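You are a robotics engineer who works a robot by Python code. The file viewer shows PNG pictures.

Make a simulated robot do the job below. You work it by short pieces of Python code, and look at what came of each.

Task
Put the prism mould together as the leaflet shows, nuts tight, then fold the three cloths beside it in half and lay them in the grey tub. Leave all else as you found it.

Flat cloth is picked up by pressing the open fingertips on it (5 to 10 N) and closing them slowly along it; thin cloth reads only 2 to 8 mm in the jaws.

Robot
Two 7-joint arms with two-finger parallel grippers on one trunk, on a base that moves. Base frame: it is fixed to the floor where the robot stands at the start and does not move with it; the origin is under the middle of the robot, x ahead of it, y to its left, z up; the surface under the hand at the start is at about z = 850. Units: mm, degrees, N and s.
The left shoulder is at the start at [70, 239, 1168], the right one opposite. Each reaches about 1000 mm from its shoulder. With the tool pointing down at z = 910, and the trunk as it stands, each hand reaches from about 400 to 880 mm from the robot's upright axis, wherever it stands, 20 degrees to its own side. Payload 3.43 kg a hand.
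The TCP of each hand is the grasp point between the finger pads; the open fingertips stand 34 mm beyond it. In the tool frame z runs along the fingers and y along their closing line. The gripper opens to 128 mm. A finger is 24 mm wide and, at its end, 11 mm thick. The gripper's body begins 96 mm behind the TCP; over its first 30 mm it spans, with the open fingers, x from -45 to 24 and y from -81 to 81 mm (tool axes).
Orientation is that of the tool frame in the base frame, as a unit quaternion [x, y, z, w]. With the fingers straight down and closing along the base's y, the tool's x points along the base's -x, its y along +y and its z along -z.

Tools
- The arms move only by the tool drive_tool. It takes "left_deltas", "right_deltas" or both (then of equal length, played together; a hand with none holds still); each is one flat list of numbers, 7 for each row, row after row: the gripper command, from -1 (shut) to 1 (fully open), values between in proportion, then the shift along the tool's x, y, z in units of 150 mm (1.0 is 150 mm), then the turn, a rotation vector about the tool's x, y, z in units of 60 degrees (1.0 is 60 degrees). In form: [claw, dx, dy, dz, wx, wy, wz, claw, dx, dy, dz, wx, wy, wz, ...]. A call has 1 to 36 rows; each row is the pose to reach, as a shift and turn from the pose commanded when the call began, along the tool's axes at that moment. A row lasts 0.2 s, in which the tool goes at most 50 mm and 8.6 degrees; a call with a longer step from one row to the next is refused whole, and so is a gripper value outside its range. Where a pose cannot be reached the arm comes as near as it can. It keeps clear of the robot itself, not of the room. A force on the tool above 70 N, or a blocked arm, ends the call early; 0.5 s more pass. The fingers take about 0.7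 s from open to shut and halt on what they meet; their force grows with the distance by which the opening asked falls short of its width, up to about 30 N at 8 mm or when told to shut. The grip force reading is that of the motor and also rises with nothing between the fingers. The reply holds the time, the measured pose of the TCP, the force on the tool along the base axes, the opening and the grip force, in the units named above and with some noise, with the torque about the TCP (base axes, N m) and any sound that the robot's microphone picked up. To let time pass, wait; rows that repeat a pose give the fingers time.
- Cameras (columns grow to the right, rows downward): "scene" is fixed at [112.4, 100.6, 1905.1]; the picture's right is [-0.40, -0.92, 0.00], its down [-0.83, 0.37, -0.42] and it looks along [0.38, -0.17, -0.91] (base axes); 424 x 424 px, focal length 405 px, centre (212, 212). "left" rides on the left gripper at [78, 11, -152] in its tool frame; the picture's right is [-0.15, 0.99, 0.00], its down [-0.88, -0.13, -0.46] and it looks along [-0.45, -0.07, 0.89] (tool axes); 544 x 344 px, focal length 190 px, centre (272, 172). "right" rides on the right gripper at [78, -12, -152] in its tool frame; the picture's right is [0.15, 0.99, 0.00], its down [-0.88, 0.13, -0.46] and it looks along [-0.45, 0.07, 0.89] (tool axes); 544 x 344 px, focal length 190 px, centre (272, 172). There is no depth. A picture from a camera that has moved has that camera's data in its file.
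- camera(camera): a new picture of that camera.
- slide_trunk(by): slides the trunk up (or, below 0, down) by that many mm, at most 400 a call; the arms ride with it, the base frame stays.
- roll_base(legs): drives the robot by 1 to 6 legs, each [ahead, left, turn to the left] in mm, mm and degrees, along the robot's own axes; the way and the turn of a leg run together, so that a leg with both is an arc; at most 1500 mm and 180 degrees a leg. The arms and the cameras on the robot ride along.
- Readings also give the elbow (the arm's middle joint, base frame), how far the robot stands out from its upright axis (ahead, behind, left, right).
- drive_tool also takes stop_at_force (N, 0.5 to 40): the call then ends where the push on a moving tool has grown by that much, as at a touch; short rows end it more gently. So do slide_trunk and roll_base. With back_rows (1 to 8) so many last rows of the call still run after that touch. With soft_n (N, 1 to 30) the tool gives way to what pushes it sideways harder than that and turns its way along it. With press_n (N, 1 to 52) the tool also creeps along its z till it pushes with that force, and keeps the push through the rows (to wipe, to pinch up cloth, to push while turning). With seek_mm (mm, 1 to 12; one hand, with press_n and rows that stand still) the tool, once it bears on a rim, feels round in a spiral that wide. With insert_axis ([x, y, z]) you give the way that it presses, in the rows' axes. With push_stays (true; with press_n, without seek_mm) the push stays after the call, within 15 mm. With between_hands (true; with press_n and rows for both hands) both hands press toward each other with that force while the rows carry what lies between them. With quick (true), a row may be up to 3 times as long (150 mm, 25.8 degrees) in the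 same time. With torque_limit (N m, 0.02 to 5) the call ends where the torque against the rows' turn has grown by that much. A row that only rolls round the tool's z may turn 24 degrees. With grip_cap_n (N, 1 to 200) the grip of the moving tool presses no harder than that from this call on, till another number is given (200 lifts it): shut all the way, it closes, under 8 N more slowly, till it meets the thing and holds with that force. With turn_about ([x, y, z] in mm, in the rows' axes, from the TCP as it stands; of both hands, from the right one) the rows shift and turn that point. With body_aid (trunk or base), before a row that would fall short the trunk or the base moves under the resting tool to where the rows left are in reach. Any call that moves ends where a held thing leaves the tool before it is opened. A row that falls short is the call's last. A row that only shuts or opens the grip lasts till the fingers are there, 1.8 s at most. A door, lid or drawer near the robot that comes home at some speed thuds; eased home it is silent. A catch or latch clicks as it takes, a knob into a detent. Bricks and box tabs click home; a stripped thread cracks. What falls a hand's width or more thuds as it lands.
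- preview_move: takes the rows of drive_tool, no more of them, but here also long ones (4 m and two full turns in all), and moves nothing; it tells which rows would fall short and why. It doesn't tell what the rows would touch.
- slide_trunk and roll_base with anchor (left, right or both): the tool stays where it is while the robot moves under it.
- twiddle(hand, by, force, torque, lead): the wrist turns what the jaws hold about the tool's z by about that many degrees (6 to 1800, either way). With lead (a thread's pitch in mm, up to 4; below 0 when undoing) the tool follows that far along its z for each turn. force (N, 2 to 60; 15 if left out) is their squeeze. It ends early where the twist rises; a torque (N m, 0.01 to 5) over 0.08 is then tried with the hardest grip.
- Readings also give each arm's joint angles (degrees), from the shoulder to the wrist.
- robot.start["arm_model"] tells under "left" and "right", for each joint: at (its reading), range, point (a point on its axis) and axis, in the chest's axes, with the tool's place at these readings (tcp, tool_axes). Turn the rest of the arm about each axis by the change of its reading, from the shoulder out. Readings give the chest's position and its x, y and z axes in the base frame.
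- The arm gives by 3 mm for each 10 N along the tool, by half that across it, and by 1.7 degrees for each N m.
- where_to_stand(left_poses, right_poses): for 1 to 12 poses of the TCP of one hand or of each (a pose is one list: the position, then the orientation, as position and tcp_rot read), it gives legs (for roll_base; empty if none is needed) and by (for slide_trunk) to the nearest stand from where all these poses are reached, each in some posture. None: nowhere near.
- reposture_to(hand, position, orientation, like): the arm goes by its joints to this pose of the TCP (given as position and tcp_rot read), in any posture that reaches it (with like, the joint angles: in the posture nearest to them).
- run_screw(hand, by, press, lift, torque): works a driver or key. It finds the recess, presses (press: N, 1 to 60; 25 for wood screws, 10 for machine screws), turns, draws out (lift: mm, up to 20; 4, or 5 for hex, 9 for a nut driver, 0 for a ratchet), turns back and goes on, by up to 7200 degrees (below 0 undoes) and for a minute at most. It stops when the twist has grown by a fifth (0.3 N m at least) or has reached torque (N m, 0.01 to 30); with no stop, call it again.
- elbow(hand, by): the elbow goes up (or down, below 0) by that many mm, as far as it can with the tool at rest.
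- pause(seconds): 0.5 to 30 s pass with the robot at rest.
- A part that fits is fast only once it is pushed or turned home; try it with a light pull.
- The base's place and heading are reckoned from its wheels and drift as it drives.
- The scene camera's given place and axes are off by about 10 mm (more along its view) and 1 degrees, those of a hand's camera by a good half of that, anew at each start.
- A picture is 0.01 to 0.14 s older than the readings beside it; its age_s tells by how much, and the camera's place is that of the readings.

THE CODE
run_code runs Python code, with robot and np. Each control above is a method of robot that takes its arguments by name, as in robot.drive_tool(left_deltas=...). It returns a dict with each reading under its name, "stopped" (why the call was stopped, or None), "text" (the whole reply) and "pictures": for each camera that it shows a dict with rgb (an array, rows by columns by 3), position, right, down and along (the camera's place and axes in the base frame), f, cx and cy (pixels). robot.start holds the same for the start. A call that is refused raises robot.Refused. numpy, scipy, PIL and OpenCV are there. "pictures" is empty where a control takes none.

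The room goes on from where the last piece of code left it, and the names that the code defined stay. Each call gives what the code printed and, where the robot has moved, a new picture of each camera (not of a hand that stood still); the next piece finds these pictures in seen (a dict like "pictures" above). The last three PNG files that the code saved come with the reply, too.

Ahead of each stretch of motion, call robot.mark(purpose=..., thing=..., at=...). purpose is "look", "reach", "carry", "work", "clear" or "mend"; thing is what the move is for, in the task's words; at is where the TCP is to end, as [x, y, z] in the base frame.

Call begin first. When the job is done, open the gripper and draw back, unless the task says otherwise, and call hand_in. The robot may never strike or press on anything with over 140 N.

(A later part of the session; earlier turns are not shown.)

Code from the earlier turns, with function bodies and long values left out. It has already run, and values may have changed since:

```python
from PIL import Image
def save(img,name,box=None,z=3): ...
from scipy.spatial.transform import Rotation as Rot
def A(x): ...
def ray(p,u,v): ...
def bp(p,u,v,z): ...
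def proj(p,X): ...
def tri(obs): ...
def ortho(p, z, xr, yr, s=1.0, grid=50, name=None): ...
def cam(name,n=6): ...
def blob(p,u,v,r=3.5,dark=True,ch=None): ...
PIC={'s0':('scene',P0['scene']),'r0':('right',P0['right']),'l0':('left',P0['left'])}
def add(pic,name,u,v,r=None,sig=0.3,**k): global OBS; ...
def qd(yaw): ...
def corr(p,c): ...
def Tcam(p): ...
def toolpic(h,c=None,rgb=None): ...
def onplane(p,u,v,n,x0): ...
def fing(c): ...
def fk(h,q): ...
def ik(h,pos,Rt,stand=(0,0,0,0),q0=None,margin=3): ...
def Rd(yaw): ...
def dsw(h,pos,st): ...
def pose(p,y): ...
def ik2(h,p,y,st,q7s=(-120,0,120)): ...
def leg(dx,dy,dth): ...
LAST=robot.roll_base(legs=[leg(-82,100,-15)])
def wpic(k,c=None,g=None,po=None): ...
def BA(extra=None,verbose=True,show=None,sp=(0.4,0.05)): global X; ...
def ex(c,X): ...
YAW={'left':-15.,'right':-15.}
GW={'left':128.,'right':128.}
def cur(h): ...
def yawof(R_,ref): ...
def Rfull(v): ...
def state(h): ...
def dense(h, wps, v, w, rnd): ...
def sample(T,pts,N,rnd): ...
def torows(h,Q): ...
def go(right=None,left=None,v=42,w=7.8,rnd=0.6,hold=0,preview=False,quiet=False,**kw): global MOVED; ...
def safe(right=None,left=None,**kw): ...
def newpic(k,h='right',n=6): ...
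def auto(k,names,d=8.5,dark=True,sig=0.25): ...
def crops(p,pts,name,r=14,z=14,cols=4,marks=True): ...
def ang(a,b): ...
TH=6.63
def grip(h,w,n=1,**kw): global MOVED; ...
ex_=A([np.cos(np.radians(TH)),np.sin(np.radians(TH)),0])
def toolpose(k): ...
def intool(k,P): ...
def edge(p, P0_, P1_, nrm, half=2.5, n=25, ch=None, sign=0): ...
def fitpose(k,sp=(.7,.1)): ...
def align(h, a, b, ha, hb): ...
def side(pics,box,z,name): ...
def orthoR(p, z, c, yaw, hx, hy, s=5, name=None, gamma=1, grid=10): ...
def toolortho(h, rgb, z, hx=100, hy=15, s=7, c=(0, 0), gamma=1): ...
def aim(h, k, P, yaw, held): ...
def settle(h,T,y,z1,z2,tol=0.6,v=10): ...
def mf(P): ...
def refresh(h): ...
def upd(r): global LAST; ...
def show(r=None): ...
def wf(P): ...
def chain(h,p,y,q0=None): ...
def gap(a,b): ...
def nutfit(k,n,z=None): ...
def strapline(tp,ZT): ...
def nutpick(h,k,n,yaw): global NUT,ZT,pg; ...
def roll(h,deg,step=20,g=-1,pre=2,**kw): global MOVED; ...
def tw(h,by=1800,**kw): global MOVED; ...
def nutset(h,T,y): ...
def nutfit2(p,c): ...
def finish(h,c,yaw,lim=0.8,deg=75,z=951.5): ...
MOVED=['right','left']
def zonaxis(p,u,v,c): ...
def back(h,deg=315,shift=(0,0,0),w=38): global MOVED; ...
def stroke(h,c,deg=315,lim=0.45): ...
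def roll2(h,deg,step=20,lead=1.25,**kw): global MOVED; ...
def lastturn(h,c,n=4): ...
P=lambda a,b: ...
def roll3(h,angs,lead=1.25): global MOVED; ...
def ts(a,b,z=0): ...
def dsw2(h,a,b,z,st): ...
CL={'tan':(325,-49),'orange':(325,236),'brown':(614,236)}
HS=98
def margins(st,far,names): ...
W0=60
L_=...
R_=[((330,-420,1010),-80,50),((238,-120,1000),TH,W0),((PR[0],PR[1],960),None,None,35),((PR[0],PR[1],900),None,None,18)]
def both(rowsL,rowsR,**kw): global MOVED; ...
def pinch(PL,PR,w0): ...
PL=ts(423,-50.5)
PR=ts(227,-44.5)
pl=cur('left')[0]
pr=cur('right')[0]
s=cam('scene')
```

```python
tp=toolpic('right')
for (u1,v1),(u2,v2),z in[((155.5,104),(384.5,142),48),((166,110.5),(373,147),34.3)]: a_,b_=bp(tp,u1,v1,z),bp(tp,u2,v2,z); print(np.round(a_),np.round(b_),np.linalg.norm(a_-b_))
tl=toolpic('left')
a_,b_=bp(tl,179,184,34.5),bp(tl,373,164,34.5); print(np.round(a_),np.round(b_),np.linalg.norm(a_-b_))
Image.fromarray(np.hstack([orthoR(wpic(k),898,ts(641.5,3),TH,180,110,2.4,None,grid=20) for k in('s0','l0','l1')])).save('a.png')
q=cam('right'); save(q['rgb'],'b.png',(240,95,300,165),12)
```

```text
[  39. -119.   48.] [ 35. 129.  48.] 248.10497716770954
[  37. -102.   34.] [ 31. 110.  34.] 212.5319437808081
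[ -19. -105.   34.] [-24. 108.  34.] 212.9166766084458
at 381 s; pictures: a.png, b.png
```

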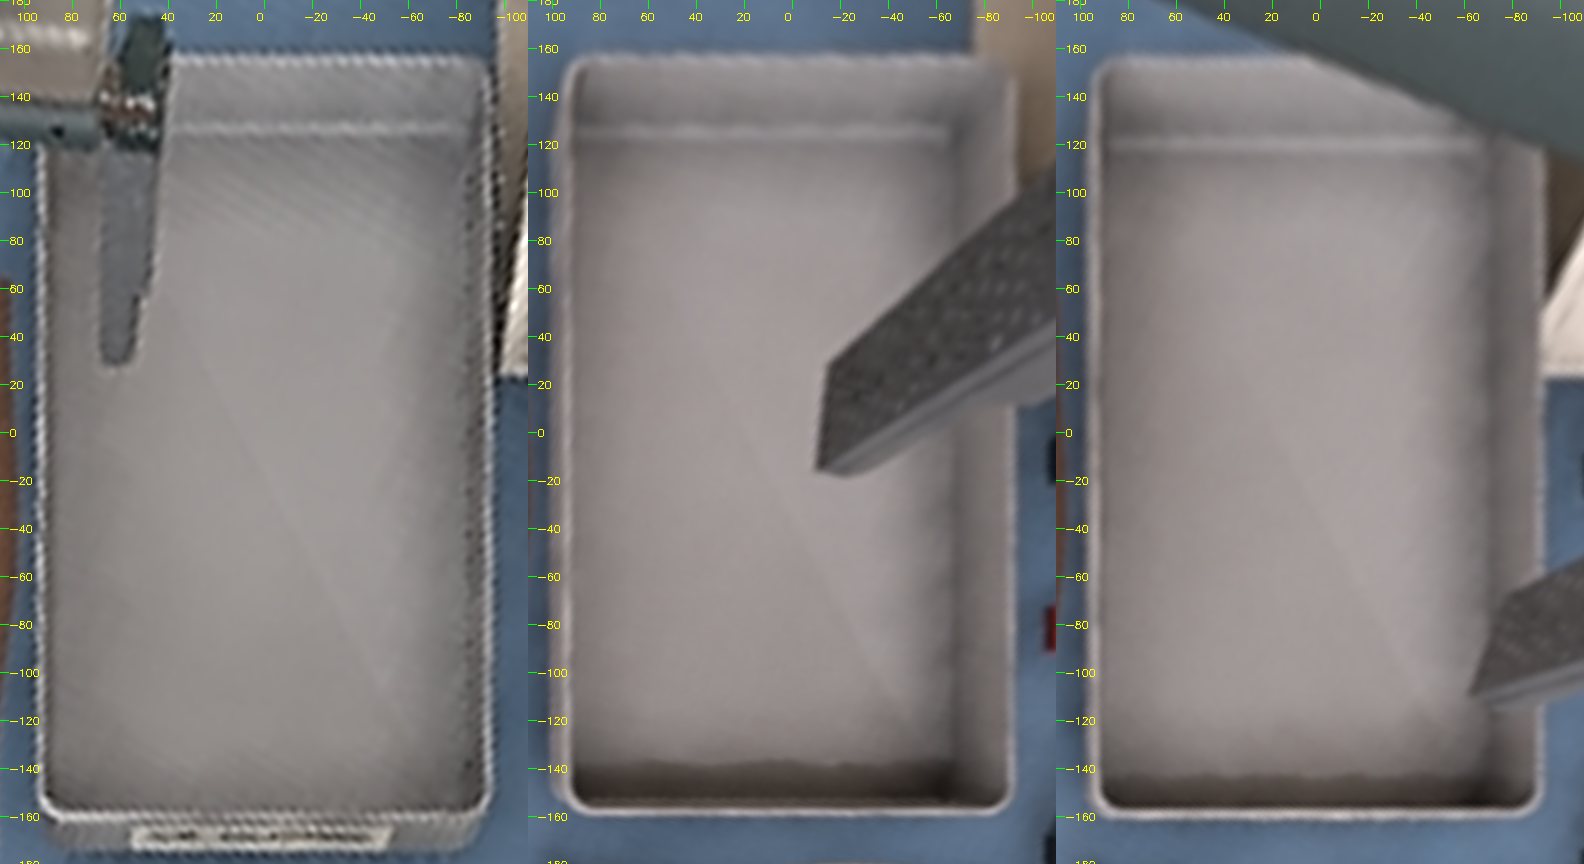

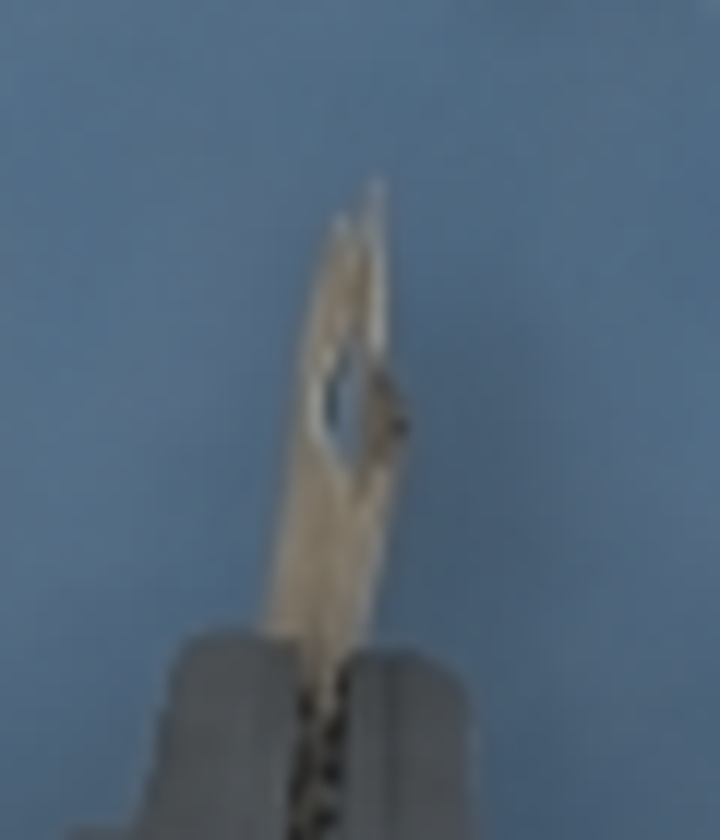

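```python
def tipwp(a,b,h,lean,v,floor=853.,w=None):
    t=np.radians(lean); P=ts(a,b+34*np.sin(t),floor+h+34*np.cos(t))
    return (P,TH,w,v,(-lean*ex_[0],-lean*ex_[1]))
def laypath(a,floor,Lh=106,db=0):
    return [tipwp(a,b+db,h,l,v,floor) for b,h,l,v in[(-58,Lh+8,0,16),(-42,Lh-11,3,10),(-13,Lh-39,9,11),(22,Lh-73,16,11),(44,10,20,8)]]
aR,aL=541.5,737.5
P_=tipwp(aL,44,10,20,8)[0]
robot.mark(purpose='carry',thing='folded tan cloth into the grey tub',at=[float(x) for x in P_])
R_=[(ts(aR-8,-52,1053),TH,None,28)]+laypath(aR,853); L_=[(ts(aL-8,-52,1053),TH,None,28)]+laypath(aL,853)
Q=go(right=R_,left=L_,preview=True); print(np.round([np.linalg.norm(u[:3]-v[:3]) for u,v in zip(Q['left'],Q['right'])]))
print(np.round([wf(q[:3]) for q in Q['left']]))
```

```text
32 rows: every row is in reach
[198. 198. 198. 198. 198. 198. 197. 197. 197. 197. 197. 197. 196. 196.
 196. 196. 196. 196. 196. 196. 196. 196. 196. 196. 196. 196. 196. 196.
 196. 196. 196. 196.]
[[ 439.  -50. 1052.]
 [ 463.  -50. 1052.]
 [ 490.  -50. 1052.]
 [ 517.  -50. 1052.]
 [ 544.  -51. 1052.]
 [ 571.  -51. 1052.]
 [ 598.  -51. 1052.]
 [ 626.  -51. 1053.]
 [ 653.  -51. 1053.]
 [ 680.  -52. 1053.]
 [ 707.  -52. 1053.]
 [ 726.  -52. 1048.]
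 [ 732.  -54. 1035.]
 [ 735.  -56. 1020.]
 [ 737.  -56. 1006.]
 [ 738.  -53.  996.]
 [ 738.  -46.  988.]
 [ 738.  -39.  982.]
 [ 738.  -32.  974.]
 [ 738.  -24.  967.]
 [ 738.  -16.  960.]
 [ 738.   -8.  953.]
 [ 738.    0.  946.]
 [ 738.    8.  939.]
 [ 738.   16.  932.]
 [ 738.   24.  925.]
 [ 738.   32.  918.]
 [ 738.   38.  913.]
 [ 738.   43.  907.]
 [ 738.   49.  902.]
 [ 738.   54.  897.]
 [ 738.   56.  895.]]
at 381 s; pictures: scene
```

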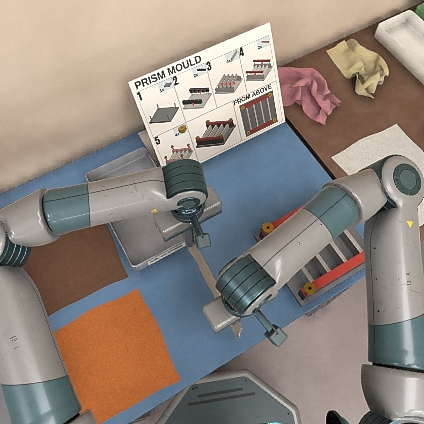

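```python
go(right=R_,left=L_)
q=cam('left'); save(q['rgb'],'a.png',(100,0,420,260),4.5)
q=cam('right'); save(q['rgb'],'b.png',(100,0,420,260),4.5)
```

```text
right pos [531.63, 116.32, 896.03] yaw 6.27 tilt -19.78 -2.39 F [0.5, 0.8, 0.4] T [-0.1, 0.1, -0.05] w 2.3 30.5 q [89.9, -17.3, -98.1, 63.8, -96.9, 99.7, -120.3]
left pos [726.32, 142.37, 895.77] yaw 6.93 tilt -19.59 -2.17 F [-0.4, -0.9, 0.0] T [0.17, -0.07, 0.05] w 2.3 29.9 q [82.6, 36.0, -83.0, 67.8, -84.5, 74.5, -128.6]
{'stopped': None, 'clock': 390.8, 'chest position': [-76.3, 101.6, 1167.1]}
at 391 s; pictures: scene, right, left, a.png, b.png
```

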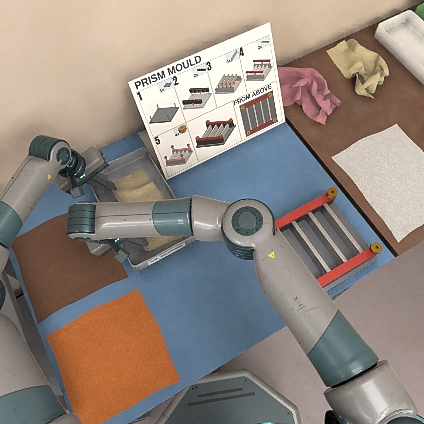

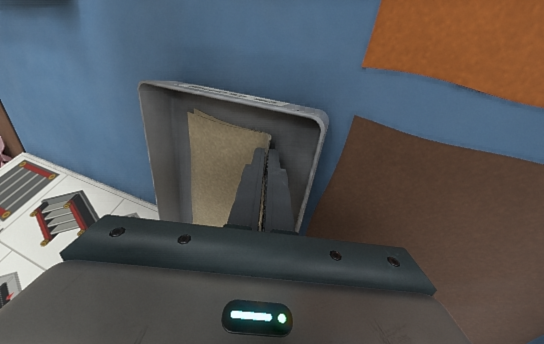

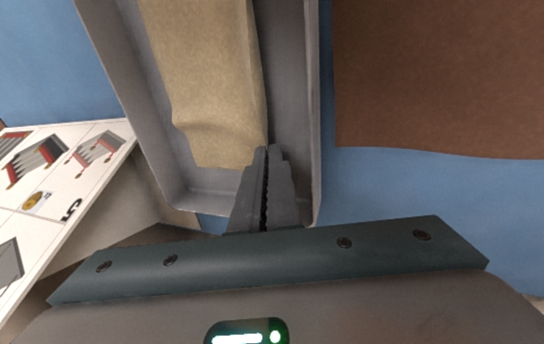

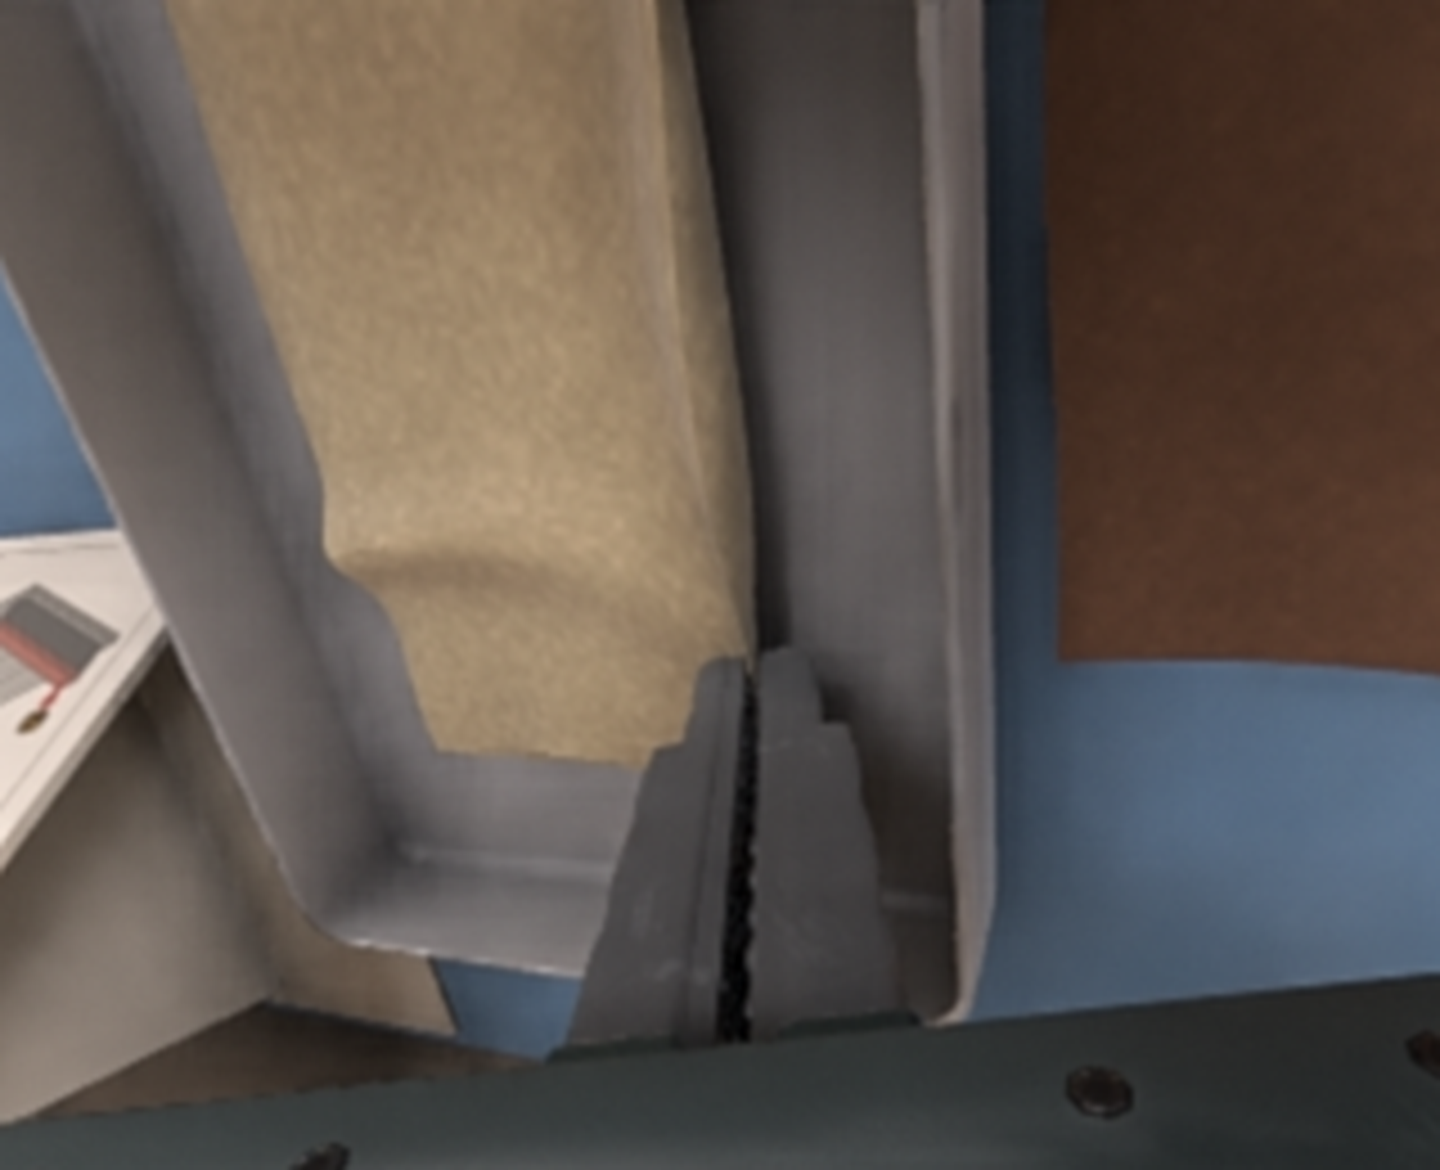

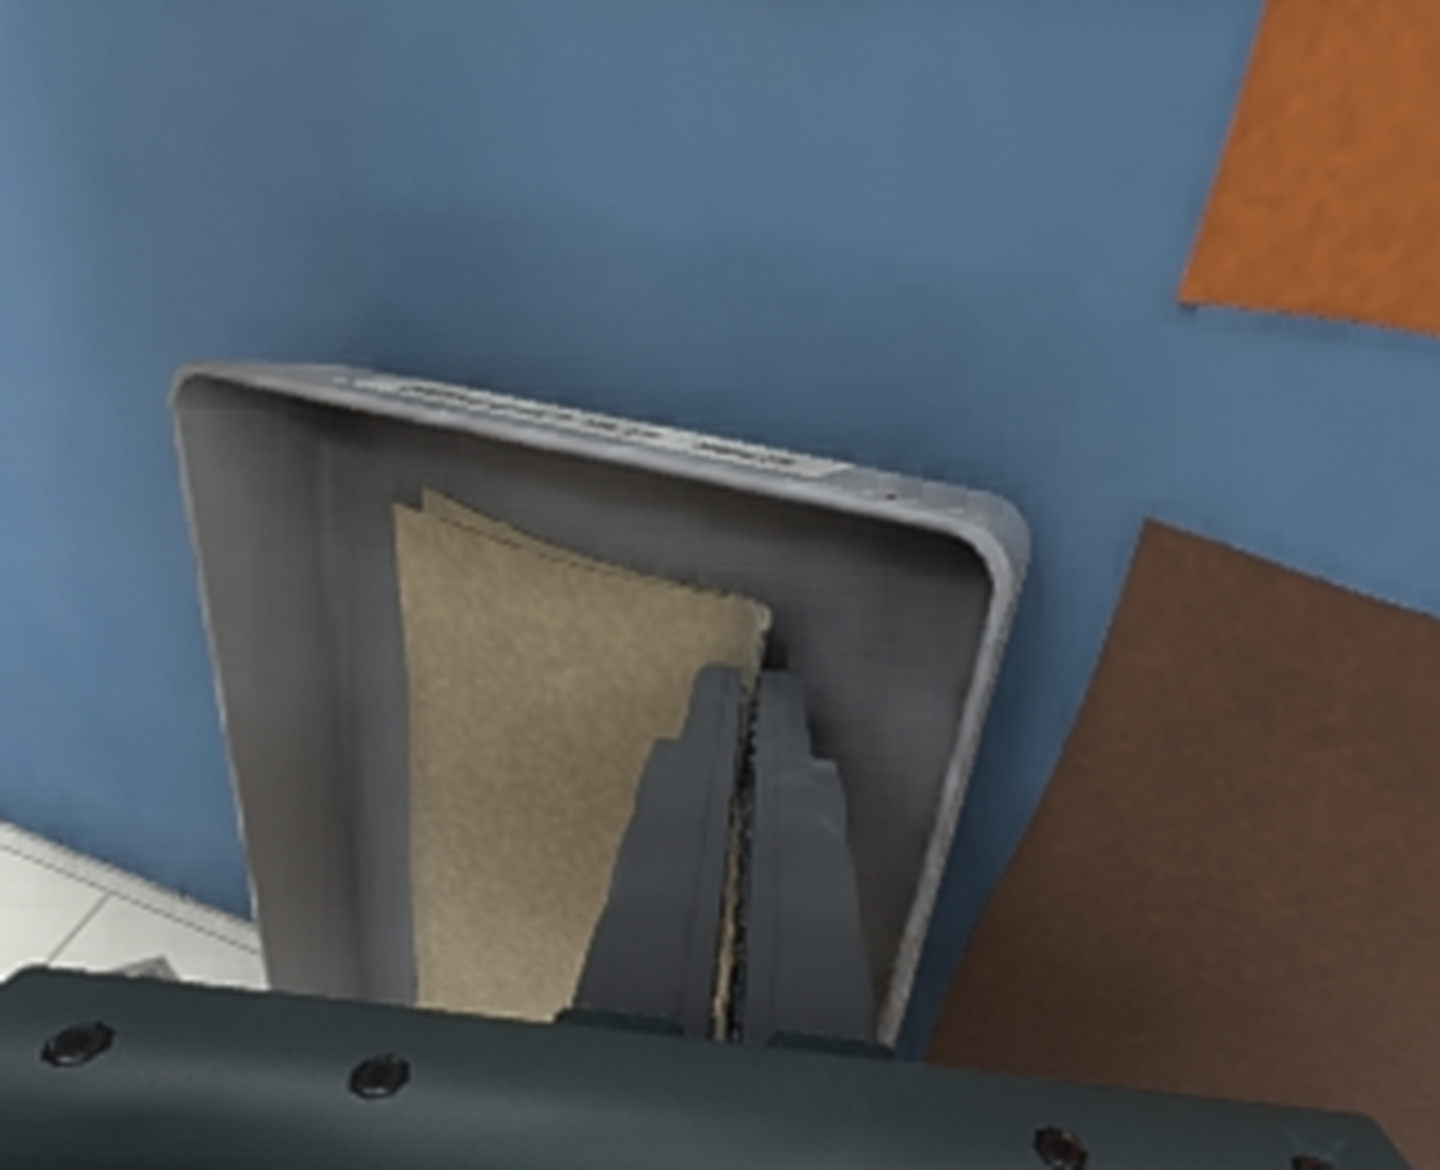

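```python
def release():
    rows=[15/64-1,0,0,0,0,0,0]*3+sum([[15/64-1,0,0,-d/150,0,0,0] for d in(6,16,30)],[])
    r=both(rows,rows); GW.update(left=15,right=15)
robot.mark(purpose='clear',thing='tan cloth',at=[float(x) for x in ts(aL,75,950)])
release()
PL=ts(715,233.5); PR=ts(519,241)
def via(h,P):
    p0=cur(h)[0]; w=wf(p0)
    return [(ts(w[0],w[1]+14,965),TH,20,22,(-14*ex_[0],-14*ex_[1])),((P[0]*.8+p0[0]*.2,P[1]*.8+p0[1]*.2,965),TH,W0,35),((P[0],P[1],935),None,None,25),((P[0],P[1],899),None,None,18)]
R_=via('right',PR); L_=via('left',PL)
Q=go(right=R_,left=L_,preview=True)
```

```text
right pos [530.59, 126.38, 923.23] yaw 6.27 tilt -19.83 -2.30 F [0.3, 0.7, 0.3] T [-0.1, 0.08, -0.08] w 15.3 0.1 q [92.1, -18.5, -96.5, 62.8, -95.3, 101.5, -120.7]
left pos [724.87, 152.98, 923.89] yaw 6.90 tilt -19.78 -2.39 F [0.1, -0.6, -1.0] T [0.04, -0.03, 0.0] w 15.3 0.1 q [85.3, 37.7, -83.7, 69.4, -82.8, 75.9, -128.2]
{'stopped': None, 'clock': 392.9, 'chest position': [-76.2, 101.8, 1166.6]}
11 rows: right hand would fall short: row 6, 7, 8, 9, 10, 11 (row 6: joint 2 at its end (1 is at the shoulder); short by 13.0 mm and 1.0 degrees; no clear posture reaches the last pose from here; it does with the base 71.0 mm ahead and 71.0 to the left; it does with the tool turned by [15.0, 2.0, 0.0] degrees about the base axes; with body_aid the robot looks for a place from which the rows are in reach)
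at 393 s; pictures: scene, right, left
```

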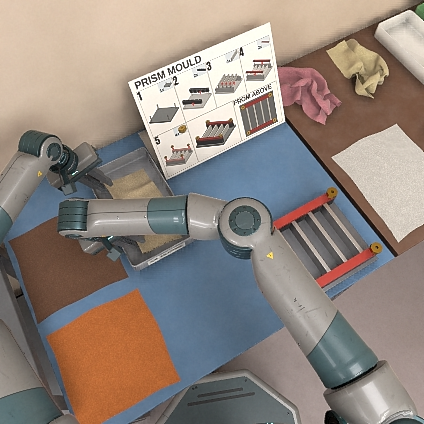

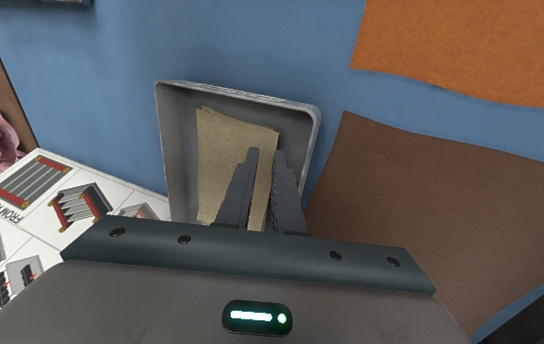

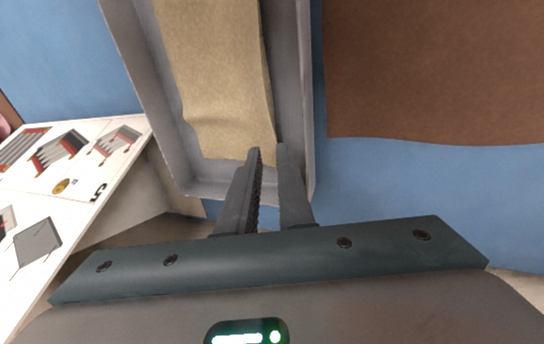

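```python
def stbase(sa,sb,hd): P=ts(sa,sb); return (P[0],P[1],hd+TH,0)
need={'right':[(519,241,885,0),(519,241,1053,0),(227,241,885,0),(227,241,1053,0),(541,-56,1005,0),(541,56,895,20)],
      'left':[(715,233,885,0),(715,233,1053,0),(423,234,885,0),(423,234,1053,0),(737,-56,1005,0),(730,-52,1053,0),(737,56,895,20)]}
def check(sa,sb,hd):
    out={}
    for h in need:
        res=[]
        for a,b,z,l in need[h]:
            q,e,el=ik(h,ts(a,b,z),Rfull((TH,-l*ex_[0],-l*ex_[1])),stbase(sa,sb,hd),[95,10,-92,90,-85,90,-100],margin=0.5)
            res.append((e,q[1],q[3]))
        res=A(res); out[h]=(round(res[:,0].max()),round(res[:,1].min()),round(res[:,2].min()),round(res[:,2].max()))
    return out
print('now',check(-71,113,-21.3))
for st in[(-20,113,-10),(-10,130,-12),(0,100,-5),(-10,160,-15),(0,140,-10),(-20,170,-18),(0,60,0),(-10,80,-5)]: print(st,check(*st))
```

```text
now {'right': (30, -22, 62, 112), 'left': (0, 6, 32, 137)}
(-20, 113, -10) {'right': (0, -19, 76, 122), 'left': (0, -9, 27, 137)}
(-10, 130, -12) {'right': (0, -20, 79, 124), 'left': (0, -6, 34, 140)}
(0, 100, -5) {'right': (0, -19, 83, 124), 'left': (0, -13, 29, 138)}
(-10, 160, -15) {'right': (0, -18, 80, 128), 'left': (0, -6, 31, 140)}
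(0, 140, -10) {'right': (0, -18, 84, 128), 'left': (0, -11, 30, 139)}
(-20, 170, -18) {'right': (0, -18, 76, 127), 'left': (0, -3, 31, 140)}
(0, 60, 0) {'right': (0, -20, 81, 119), 'left': (0, -16, 28, 135)}
(-10, 80, -5) {'right': (0, -21, 78, 120), 'left': (0, -11, 31, 137)}
at 393 s; pictures: none, as the robot has not moved
```

```python
save(PIC['r25'][1]['rgb'],'a.png',(280,0,544,200),5)
save(PIC['r30'][1]['rgb'],'b.png',(200,0,544,130),4)
for z in(0,):
    print('left leg foot',wf(bp(wpic('r25'),370,124,z)),wf(bp(wpic('r30'),444,70,z)),'right',wf(bp(wpic('r25'),228,78,z)),wf(bp(wpic('r30'),258,90,z)))
```

```text
left leg foot [218.4 352.6   0. ] [244.5 446.3   0. ] right [ 218.9 -491.6    0. ] [ 198.9 -527.2    0. ]
at 393 s; pictures: a.png, b.png
```

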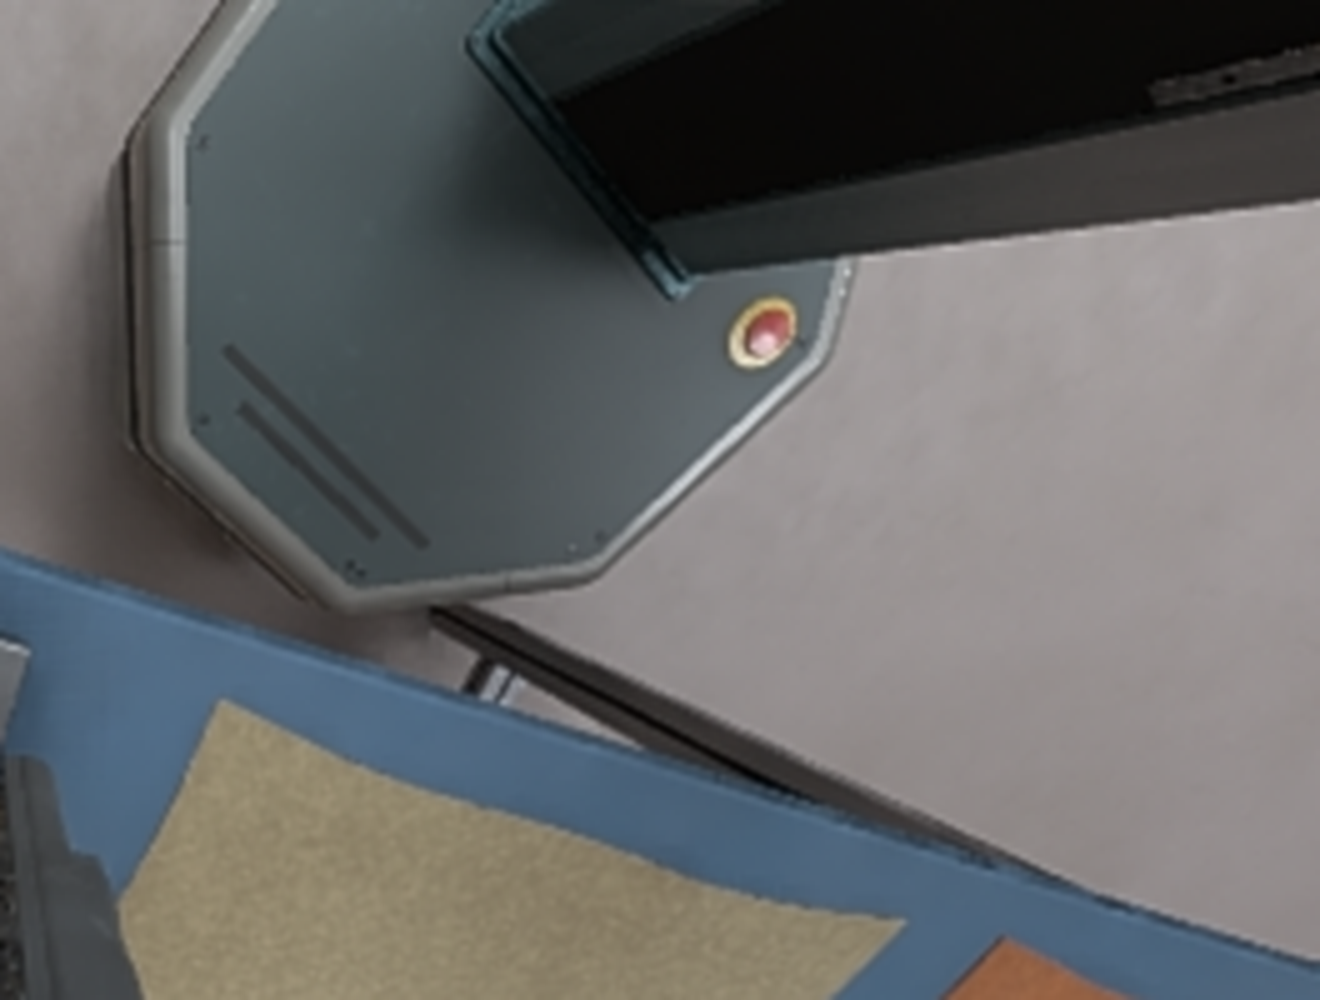

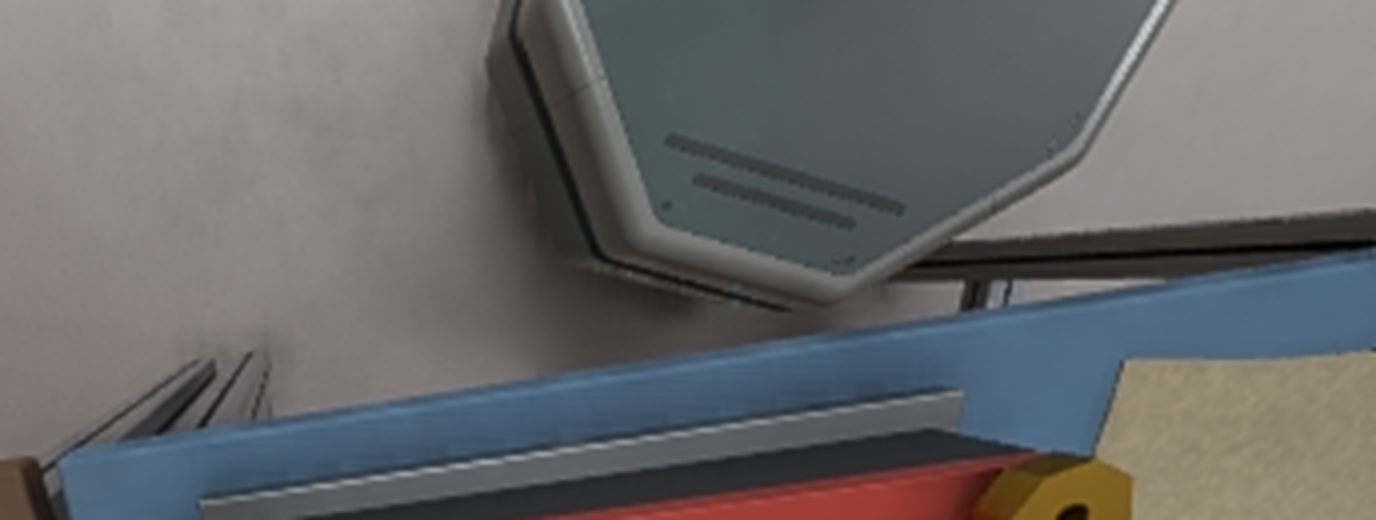

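```python
p=wpic('r25'); q=wpic('r30')
for (u,v),(u2,v2) in[((350,570),(845,263)),((200,420),(665,205)),((600,538),(1055,145))]: print(wf(tri([(p,280+u/5,v/5),(q,200+u2/4,v2/4)])[0]))
for z in(250,300):
    V=A([wf(bp(p,280+u/5,v/5,z))[:2] for u,v in[(135,445),(340,615),(595,582),(835,365),(125,150)]]); 
    Vr=(Rot.from_euler('z',21.3,degrees=True).as_matrix()[:2,:2]@(V-A([-71,110])).T).T; print(z,np.round(V).tolist(),np.round(Vr).tolist())
print('leg',[wf(bp(p,280+u/5,v/5,0)) for u,v in[(430,608),(432,625)]], [wf(onplane(p,280+u/5,v/5,ex_,ts(200,0))) for u,v in[(700,715),(1000,868),(640,745)]])
```

```text
[182.   89.7 292. ]
[109.8 -72.2 265.2]
[103.4 332.  205.3]
250 [[144.0, -114.0], [223.0, 118.0], [131.0, 322.0], [-75.0, 407.0], [-43.0, -195.0]] [[281.0, -130.0], [271.0, 114.0], [111.0, 271.0], [-111.0, 275.0], [137.0, -274.0]]
300 [[143.0, -122.0], [218.0, 96.0], [131.0, 288.0], [-63.0, 369.0], [-33.0, -199.0]] [[284.0, -139.0], [274.0, 91.0], [123.0, 239.0], [-87.0, 244.0], [148.0, -274.0]]
leg [array([212.7, 323.2,   0. ]), array([229.7, 335.4,   0. ])] [array([200. , 396.9, 357. ]), array([200. , 354.4, 654.1]), array([200. , 149.2, 620. ])]
at 393 s; pictures: none, as the robot has not moved
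```

```python
def leggap(sa,sb,hd):
    v=A([185-sa,320-sb]); an=np.radians(hd+45*np.arange(8)); return round((v@np.stack([np.cos(an),np.sin(an)])).max()-282)
for st in[(0,40,2),(10,20,5),(0,30,0),(10,30,3),(0,0,8),(20,0,8),(0,20,5),(-10,30,4)]: print(st,leggap(*st),check(*st))
```

```text
(0, 40, 2) 49 {'right': (0, -21, 80, 117), 'left': (0, -16, 28, 134)}
(10, 20, 5) 60 {'right': (0, -21, 81, 115), 'left': (0, -16, 33, 134)}
(0, 30, 0) 54 {'right': (0, -22, 76, 114), 'left': (0, -9, 38, 136)}
(10, 30, 3) 51 {'right': (0, -22, 81, 116), 'left': (0, -13, 36, 136)}
(0, 0, 8) 85 {'right': (0, -20, 78, 114), 'left': (1, -22, 20, 131)}
(20, 0, 8) 73 {'right': (0, -22, 82, 118), 'left': (0, -16, 36, 134)}
(0, 20, 5) 67 {'right': (0, -20, 79, 115), 'left': (0, -19, 24, 133)}
(-10, 30, 4) 65 {'right': (0, -19, 78, 115), 'left': (3, -22, 15, 131)}
at 393 s; pictures: none, as the robot has not moved
```

```python
def ps(h,idx): return [list(map(float,ts(a,b,z)))+list(map(float,Rot.from_matrix(Rfull((TH,-l*ex_[0],-l*ex_[1]))).as_quat())) for i,(a,b,z,l) in enumerate(need[h]) if i in idx]
for nm,ir,il in[('all',range(6),range(7)),('brown+tub',(0,1,4,5),(0,1,4,5,6)),('orange+tub',(2,3,4,5),(2,3,4,5,6)),('orange',(2,3),(2,3))]:
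    print(nm,robot.where_to_stand(right_poses=ps('right',ir),left_poses=ps('left',il))['text'].replace('\n',' '))
for st in[(10,20,5),(20,10,8),(30,20,8)]:
  print(st,leggap(*st))
  for h in need:
    for a,b,z,l in need[h]:
        q,e,el=ik(h,ts(a,b,z),Rfull((TH,-l*ex_[0],-l*ex_[1])),stbase(*st),[95,10,-92,90,-85,90,-100],margin=0.5)
        print('  ',h,(a,b,z),round(e),np.round(q),np.round(el))
```

```text
all legs: None by: None
brown+tub legs: None by: None
orange+tub legs: None by: None
orange legs: [[-75.0, 0.0, 0.0]] by: 200.0
(10, 20, 5) 60
   right (519, 241, 885) 0 [ 89.  -6. -95.  83. -91.  85. -85.] [ 493. -159. 1153.]
   right (519, 241, 1053) 0 [102.  -6. -87.  81. -78.  94. -87.] [ 483. -158. 1260.]
   right (227, 241, 885) 0 [ 86. -21. -96. 115. -95.  87. -38.] [ 458.  -53. 1139.]
   right (227, 241, 1053) 0 [112. -19. -81. 112. -70.  83. -43.] [ 436.  -70. 1317.]
   right (541, -56, 1005) 0 [ 99.  34. -90. 115. -81.  92. -93.] [ 441. -450. 1226.]
   right (541, 56, 895) 0 [  93.    7. -102.   96.  -86.   98.  -86.] [ 500. -259. 1186.]
   left (715, 233, 885) 0 [  89.   24.  -95.   73.  -89.   84. -136.] [ 476.  382. 1154.]
   left (715, 233, 1053) 0 [ 100.   23.  -89.   70.  -83.   98. -137.] [ 472.  375. 1239.]
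   left (423, 234, 885) 0 [ 88.  44. -97. 134. -96.  85. -94.] [ 403.  513. 1154.]
   left (423, 234, 1053) 0 [104.  44. -85. 131. -72.  94. -96.] [ 393.  511. 1253.]
   left (737, -56, 1005) 0 [  97.  -16.  -91.   33.  -84.   94. -136.] [ 472.   91. 1213.]
   left (730, -52, 1053) 0 [ 100.  -15.  -89.   34.  -83.   97. -136.] [ 470.   98. 1241.]
   left (737, 56, 895) 0 [  83.   11.  -85.   62.  -83.   76. -136.] [ 495.  292. 1120.]
(20, 10, 8) 65
   right (519, 241, 885) 0 [ 89.  -4. -95.  86. -91.  85. -82.] [ 496. -176. 1153.]
   right (519, 241, 1053) 0 [103.  -4. -87.  84. -78.  93. -84.] [ 485. -175. 1262.]
   right (227, 241, 885) 0 [ 86. -21. -96. 115. -95.  88. -36.] [ 459.  -55. 1138.]
   right (227, 241, 1053) 0 [112. -19. -82. 113. -70.  83. -41.] [ 436.  -72. 1320.]
   right (541, -56, 1005) 0 [ 99.  36. -90. 119. -80.  92. -90.] [ 430. -467. 1227.]
   right (541, 56, 895) 0 [  94.    9. -102.   99.  -86.   98.  -82.] [ 499. -276. 1187.]
   left (715, 233, 885) 0 [  89.   21.  -95.   72.  -89.   84. -137.] [ 483.  363. 1154.]
   left (715, 233, 1053) 0 [ 100.   20.  -89.   69.  -83.   98. -139.] [ 478.  356. 1240.]
   left (423, 234, 885) 0 [ 88.  42. -97. 134. -96.  85. -96.] [ 412.  502. 1154.]
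   left (423, 234, 1053) 0 [104.  42. -84. 131. -72.  94. -98.] [ 401.  501. 1254.]
   left (737, -56, 1005) 0 [  97.  -18.  -91.   33.  -84.   94. -137.] [ 466.   76. 1214.]
   left (730, -52, 1053) 0 [ 101.  -17.  -89.   34.  -82.   97. -136.] [ 464.   83. 1241.]
   left (737, 56, 895) 0 [  83.    9.  -85.   62.  -83.   76. -137.] [ 497.  273. 1119.]
(30, 20, 8) 51
   right (519, 241, 885) 0 [ 89.  -3. -95.  90. -91.  85. -79.] [ 497. -185. 1153.]
   right (519, 241, 1053) 0 [103.  -3. -87.  87. -77.  93. -81.] [ 486. -185. 1264.]
   right (227, 241, 885) 0 [ 86. -21. -96. 117. -95.  88. -33.] [ 458.  -54. 1136.]
   right (227, 241, 1053) 0 [113. -18. -81. 115. -70.  82. -39.] [ 434.  -73. 1325.]
   right (541, -56, 1005) 0 [100.  38. -90. 121. -80.  91. -89.] [ 424. -477. 1227.]
   right (541, 56, 895) 0 [  94.   10. -102.  102.  -85.   97.  -81.] [ 498. -285. 1188.]
   left (715, 233, 885) 0 [  89.   21.  -95.   75.  -90.   84. -135.] [ 482.  365. 1155.]
   left (715, 233, 1053) 0 [ 100.   20.  -89.   72.  -82.   98. -136.] [ 477.  358. 1240.]
   left (423, 234, 885) 0 [ 88.  41. -97. 136. -96.  85. -93.] [ 417.  494. 1152.]
   left (423, 234, 1053) 0 [105.  41. -84. 132. -71.  94. -95.] [ 405.  494. 1257.]
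   left (737, -56, 1005) 0 [  97.  -18.  -90.   37.  -84.   94. -134.] [ 467.   80. 1214.]
   left (730, -52, 1053) 0 [ 101.  -17.  -89.   38.  -82.   97. -133.] [ 465.   85. 1242.]
   left (737, 56, 895) 0 [  83.    9.  -85.   64.  -83.   76. -135.] [ 497.  275. 1119.]
at 393 s; pictures: scene
```

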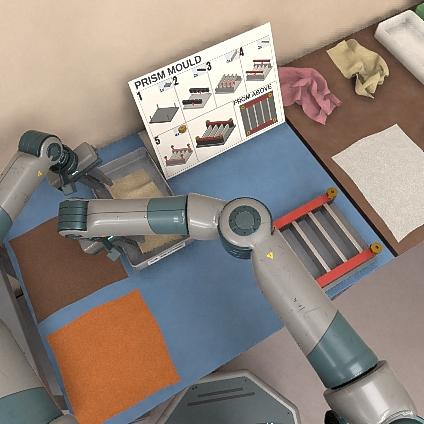

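```python
def feas(h,a,b,z,st):
    sa,sb,hd,tz=st; c,s=np.cos(np.radians(hd)),np.sin(np.radians(hd))
    x=(a-sa)*c+(b-sb)*s; y=-(a-sa)*s+(b-sb)*c; sg=1 if h=='left' else -1
    dx,dy,dz=x-71,sg*y-239.5,z+236-1166-tz; d=np.sqrt(dx*dx+dy*dy+dz*dz)
    an=np.degrees(np.arccos(np.clip((429**2+d*d-338**2)/(2*429*d),-1,1))); q2=an+np.degrees(np.arctan2(dy,dx))+4.5
    return min(d-312,765-d,(q2+23)*5,x-270)
def pts(n,ori,far):
    a,b=CL[n]; near='left' if far=='right' else 'right'
    P=[('left',a,b+HS),('right',a,b-HS)] if ori=='B' else [(far,a+HS,b),(near,a-HS,b)]
    return [(h,x,y,z) for h,x,y in P for z in(885,990)]
def tub(far):
    near='left' if far=='right' else 'right'
    return [(h,a,b,z) for h,a in((far,737),(near,541)) for b,z in((-56,1005),(135,880))]
res=[]
for far in('left','right'):
 for oo in 'AB':
  for ob in 'AB':
    PP=pts('orange',oo,far)+pts('brown',ob,far)+tub(far); best={}
    for sa in range(-140,41,20):
     for sb in range(-160,161,20):
      for hd in range(-20,31,5):
        if leggap(sa,sb,hd)<30: continue
        for tz in(-150,0,150):
            m=min(feas(*q,(sa,sb,hd,tz)) for q in PP)
            if m>best.get(tz,(-999,))[0]: best[tz]=(round(m),(sa,sb,hd))
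    print(far,'orange',oo,'brown',ob,best)
```

```text
left orange A brown A {-150: (-19, (20, -40, 10)), 0: (7, (20, -60, 15)), 150: (-3, (40, -80, 20))}
left orange A brown B {-150: (-19, (20, -40, 10)), 0: (7, (20, -60, 15)), 150: (-3, (40, -80, 20))}
left orange B brown A {-150: (15, (40, -120, 15)), 0: (36, (40, -120, 15)), 150: (34, (40, -100, 15))}
left orange B brown B {-150: (25, (40, -120, 10)), 0: (48, (40, -140, 15)), 150: (45, (40, -120, 15))}
right orange A brown A {-150: (1, (0, -100, 30)), 0: (12, (-40, -80, 30)), 150: (11, (-20, -60, 30))}
right orange A brown B {-150: (20, (0, -140, 30)), 0: (25, (-40, -100, 30)), 150: (20, (-20, -100, 30))}
right orange B brown A {-150: (34, (40, -60, 25)), 0: (56, (40, -100, 30)), 150: (46, (40, -40, 25))}
right orange B brown B {-150: (67, (40, -100, 25)), 0: (81, (40, -140, 30)), 150: (66, (40, -120, 30))}
at 393 s; pictures: none, as the robot has not moved
```

```python
need2={'right':[(519,241,885,0,0),(519,241,1053,0,0),(325,138,885,0,90),(325,138,1053,0,90),(400,40,1053,0,45),(541,-56,1005,0,0),(541,56,895,20,0)],
      'left':[(715,233,885,0,0),(715,233,1053,0,0),(325,334,885,0,90),(325,334,1053,0,90),(737,-56,1005,0,0),(730,-52,1053,0,0),(737,56,895,20,0)]}
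for st in[(40,-120,15),(25,-100,13),(20,-100,10)]:
  print(st,leggap(*st))
  for h in need2:
    for a,b,z,l,dy in need2[h]:
        q,e,el=ik(h,ts(a,b,z),Rfull((TH+dy,-l*ex_[0],-l*ex_[1])),stbase(*st),[95,10,-92,90,-85,90,-100],margin=0.5)
        print('  ',h,(a,b,z),round(e),np.round(q),np.round(el))
```

```text
(40, -120, 15) 172
   right (519, 241, 885) 0 [ 88. -14. -95.  68. -89.  85. -83.] [ 479. -103. 1152.]
   right (519, 241, 1053) 0 [102. -15. -87.  65. -79.  95. -85.] [ 468. -100. 1256.]
   right (325, 138, 885) 0 [  89.  -11.  -97.  110.  -93.   84. -134.] [ 486. -128. 1157.]
   right (325, 138, 1053) 0 [ 101.  -10.  -79.  108.  -77.   95. -136.] [ 478. -132. 1251.]
   right (400, 40, 1053) 0 [103.   7. -82. 118. -74.  92. -98.] [ 488. -262. 1269.]
   right (541, -56, 1005) 0 [100.  27. -90. 116. -80.  90. -76.] [ 462. -404. 1235.]
   right (541, 56, 895) 0 [  93.    0. -101.   88.  -83.   98.  -78.] [ 500. -210. 1180.]
   left (715, 233, 885) 0 [  88.   23.  -95.   66.  -89.   84. -151.] [ 479.  375. 1153.]
   left (715, 233, 1053) 0 [ 100.   21.  -89.   63.  -83.   98. -153.] [ 475.  366. 1238.]
   left (325, 334, 885) 0 [ 88.  76. -97. 138. -97.  84. -43.] [ 209.  646. 1157.]
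   left (325, 334, 1053) 0 [109.  74. -88. 134. -72. 101. -42.] [ 214.  642. 1216.]
   left (737, -56, 1005) 0 [  97.   -7.  -90.   51.  -84.   94. -136.] [ 489.  152. 1217.]
   left (730, -52, 1053) 0 [ 100.   -7.  -88.   52.  -82.   97. -136.] [ 486.  157. 1244.]
   left (737, 56, 895) 0 [  83.   12.  -84.   62.  -81.   80. -148.] [ 494.  300. 1118.]
(25, -100, 13) 159
   right (519, 241, 885) 0 [ 88. -14. -95.  68. -89.  85. -85.] [ 480. -106. 1152.]
   right (519, 241, 1053) 0 [102. -14. -87.  65. -79.  95. -87.] [ 469. -103. 1255.]
   right (325, 138, 885) 0 [  89.   -9.  -97.  112.  -93.   84. -136.] [ 489. -140. 1157.]
   right (325, 138, 1053) 0 [ 100.   -9.  -79.  109.  -77.   95. -138.] [ 482. -143. 1250.]
   right (400, 40, 1053) 0 [ 103.    9.  -82.  119.  -74.   92. -101.] [ 488. -273. 1266.]
   right (541, -56, 1005) 0 [ 99.  27. -90. 114. -80.  91. -80.] [ 461. -407. 1232.]
   right (541, 56, 895) 0 [  93.    1. -101.   87.  -84.   99.  -81.] [ 500. -213. 1180.]
   left (715, 233, 885) 0 [  88.   22.  -95.   65.  -89.   84. -150.] [ 479.  373. 1153.]
   left (715, 233, 1053) 0 [ 100.   21.  -90.   62.  -83.   98. -152.] [ 476.  365. 1238.]
   left (325, 334, 885) 0 [ 88.  74. -97. 139. -97.  85. -38.] [ 217.  644. 1156.]
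   left (325, 334, 1053) 0 [109.  73. -88. 135. -71. 100. -39.] [ 220.  639. 1219.]
   left (737, -56, 1005) 0 [  97.   -9.  -90.   46.  -84.   94. -138.] [ 486.  141. 1216.]
   left (730, -52, 1053) 0 [ 100.   -8.  -88.   47.  -82.   97. -137.] [ 483.  146. 1243.]
   left (737, 56, 895) 0 [  83.   12.  -84.   59.  -81.   79. -147.] [ 495.  296. 1119.]
(20, -100, 10) 157
   right (519, 241, 885) 0 [ 88. -18. -96.  64. -89.  85. -88.] [ 469.  -78. 1151.]
   right (519, 241, 1053) 0 [102. -18. -87.  61. -79.  95. -90.] [ 458.  -74. 1254.]
   right (325, 138, 885) 0 [  89.  -11.  -97.  109.  -93.   84. -139.] [ 485. -123. 1157.]
   right (325, 138, 1053) 0 [ 100.  -11.  -79.  107.  -77.   96. -141.] [ 477. -126. 1249.]
   right (400, 40, 1053) 0 [ 102.    6.  -82.  116.  -75.   93. -104.] [ 489. -253. 1264.]
   right (541, -56, 1005) 0 [ 99.  24. -90. 111. -81.  91. -83.] [ 471. -382. 1232.]
   right (541, 56, 895) 0 [  92.   -3. -101.   83.  -84.   99.  -84.] [ 497. -185. 1179.]
   left (715, 233, 885) 0 [  88.   27.  -95.   68.  -89.   84. -149.] [ 468.  403. 1154.]
   left (715, 233, 1053) 0 [ 100.   26.  -90.   65.  -84.   98. -150.] [ 466.  395. 1237.]
   left (325, 334, 885) 0 [ 88.  79. -97. 140. -97.  84. -38.] [ 188.  653. 1158.]
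   left (325, 334, 1053) 0 [109.  77. -87. 136. -71. 102. -38.] [ 195.  649. 1210.]
   left (737, -56, 1005) 0 [  97.   -4.  -90.   50.  -84.   94. -135.] [ 493.  174. 1216.]
   left (730, -52, 1053) 0 [ 100.   -4.  -89.   50.  -82.   97. -135.] [ 489.  178. 1243.]
   left (737, 56, 895) 0 [  83.   16.  -84.   62.  -81.   79. -146.] [ 489.  327. 1119.]
at 393 s; pictures: none, as the robot has not moved
```

```python
def up(h):
    w=wf(cur(h)[0]); return [(ts(w[0],w[1]+12,960),TH,20,20,(-12*ex_[0],-12*ex_[1])),(ts(w[0],w[1]+20,985),TH-6,40,20)]
robot.mark(purpose='reach',thing='brown cloth (step to where it and the tub are in reach)',at=[float(PL[0]),float(PL[1]),885])
safe(right=up('right'),left=up('left'),quiet=True)
bx,by,bh=LAST['robot x, y, heading']; bh=-14.7; tg=ts(25,-100); d=Rot.from_euler('z',-bh,degrees=True).apply([tg[0]-bx,tg[1]-by,0]); dth=13+TH-bh
lg=leg(d[0],d[1],dth); print(lg)
r=robot.roll_base(legs=[lg]); YAW['left']+=dth; YAW['right']+=dth; upd(r); show(); print(LAST['robot x, y, heading'],wf(cur('left')[0]),wf(cur('right')[0]))
```

```text
[112.42989684342871, -208.30011294037573, 34.33]
right pos [518.61, 272.79, 985.43] yaw 34.37 tilt -0.05 0.07 F [-0.1, 0.5, -0.3] T [-0.11, -0.01, 0.0] w 40.3 0.0 q [93.1, -10.7, -84.7, 69.5, -89.0, 95.3, -115.4]
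left pos [667.46, 401.65, 984.96] yaw 33.82 tilt -0.16 -0.24 F [-0.5, 0.3, 0.7] T [-0.06, -0.08, -0.01] w 40.3 0.1 q [95.0, 30.5, -90.3, 63.6, -87.3, 93.5, -131.7]
{'stopped': None, 'clock': 397.4, 'chest position': [39.3, -97.4, 1166.7]}
[32.2, -99.9, 18.7] [709.4 321.9 985. ] [546.6 211.1 985.4]
at 397 s; pictures: scene, right, left
```

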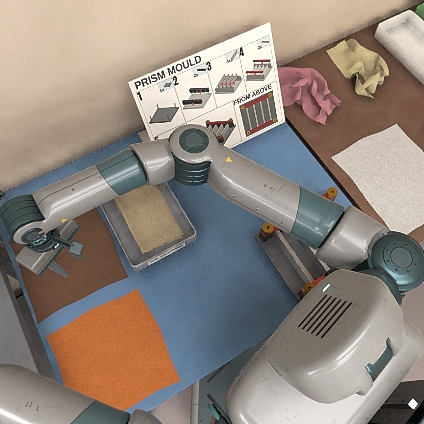

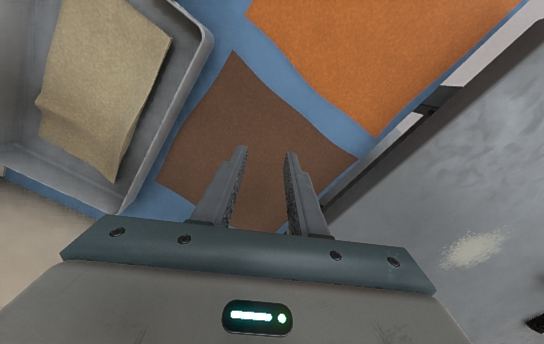

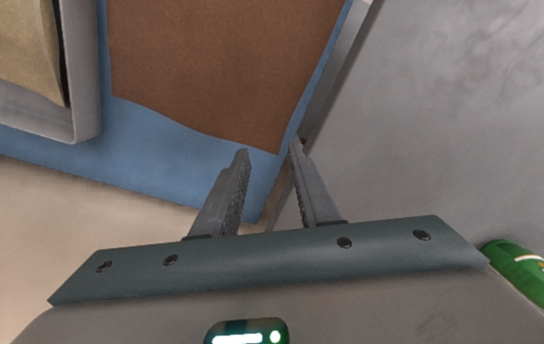

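```python
pr_=newpic('r40'); pl_=newpic('l40','left'); ps_=newpic('s40','scene')
Image.fromarray(np.hstack([orthoR(p,851.5,ts(560,150),TH,260,260,1.5,None,grid=50) for p in(pr_,ps_)])).save('a.png')
Image.fromarray(np.hstack([orthoR(p,856,ts(640,3),TH,175,110,3,None,grid=20) for p in(pr_,ps_)])).save('b.png')
old=wpic('s1')
for n,(u,v),(us,vs) in[('brNR',(233.5,50),(384/3,832/3)),('brNL',(359.5,158),(115/3,971/3)),('brFR',(155.5,180),(281/3,606/3)),('orFR',(246,15),(414/3,866/3)),('orFL',(376,138.5),(140/3,1013/3))]:
    print(n,wf(bp(pr_,u,v,851)),wf(bp(old,us,vs,851)))
print('left cam',wf(bp(pl_,112,96,851)),wf(bp(pl_,279,156,851)))
```

```text
brNR [482.7 111.  851. ] [482.  119.5 851. ]
brNL [489.8 357.5 851. ] [486.9 364.9 851. ]
brFR [730.6  99.8 851. ] [731.5 109.9 851. ]
orFR [443.  104.7 851. ] [441.6 110.  851. ]
orFL [451.7 353.2 851. ] [444.2 358.8 851. ]
left cam [736.2  99.3 851. ] [743.7 349.  851. ]
at 397 s; pictures: a.png, b.png
```

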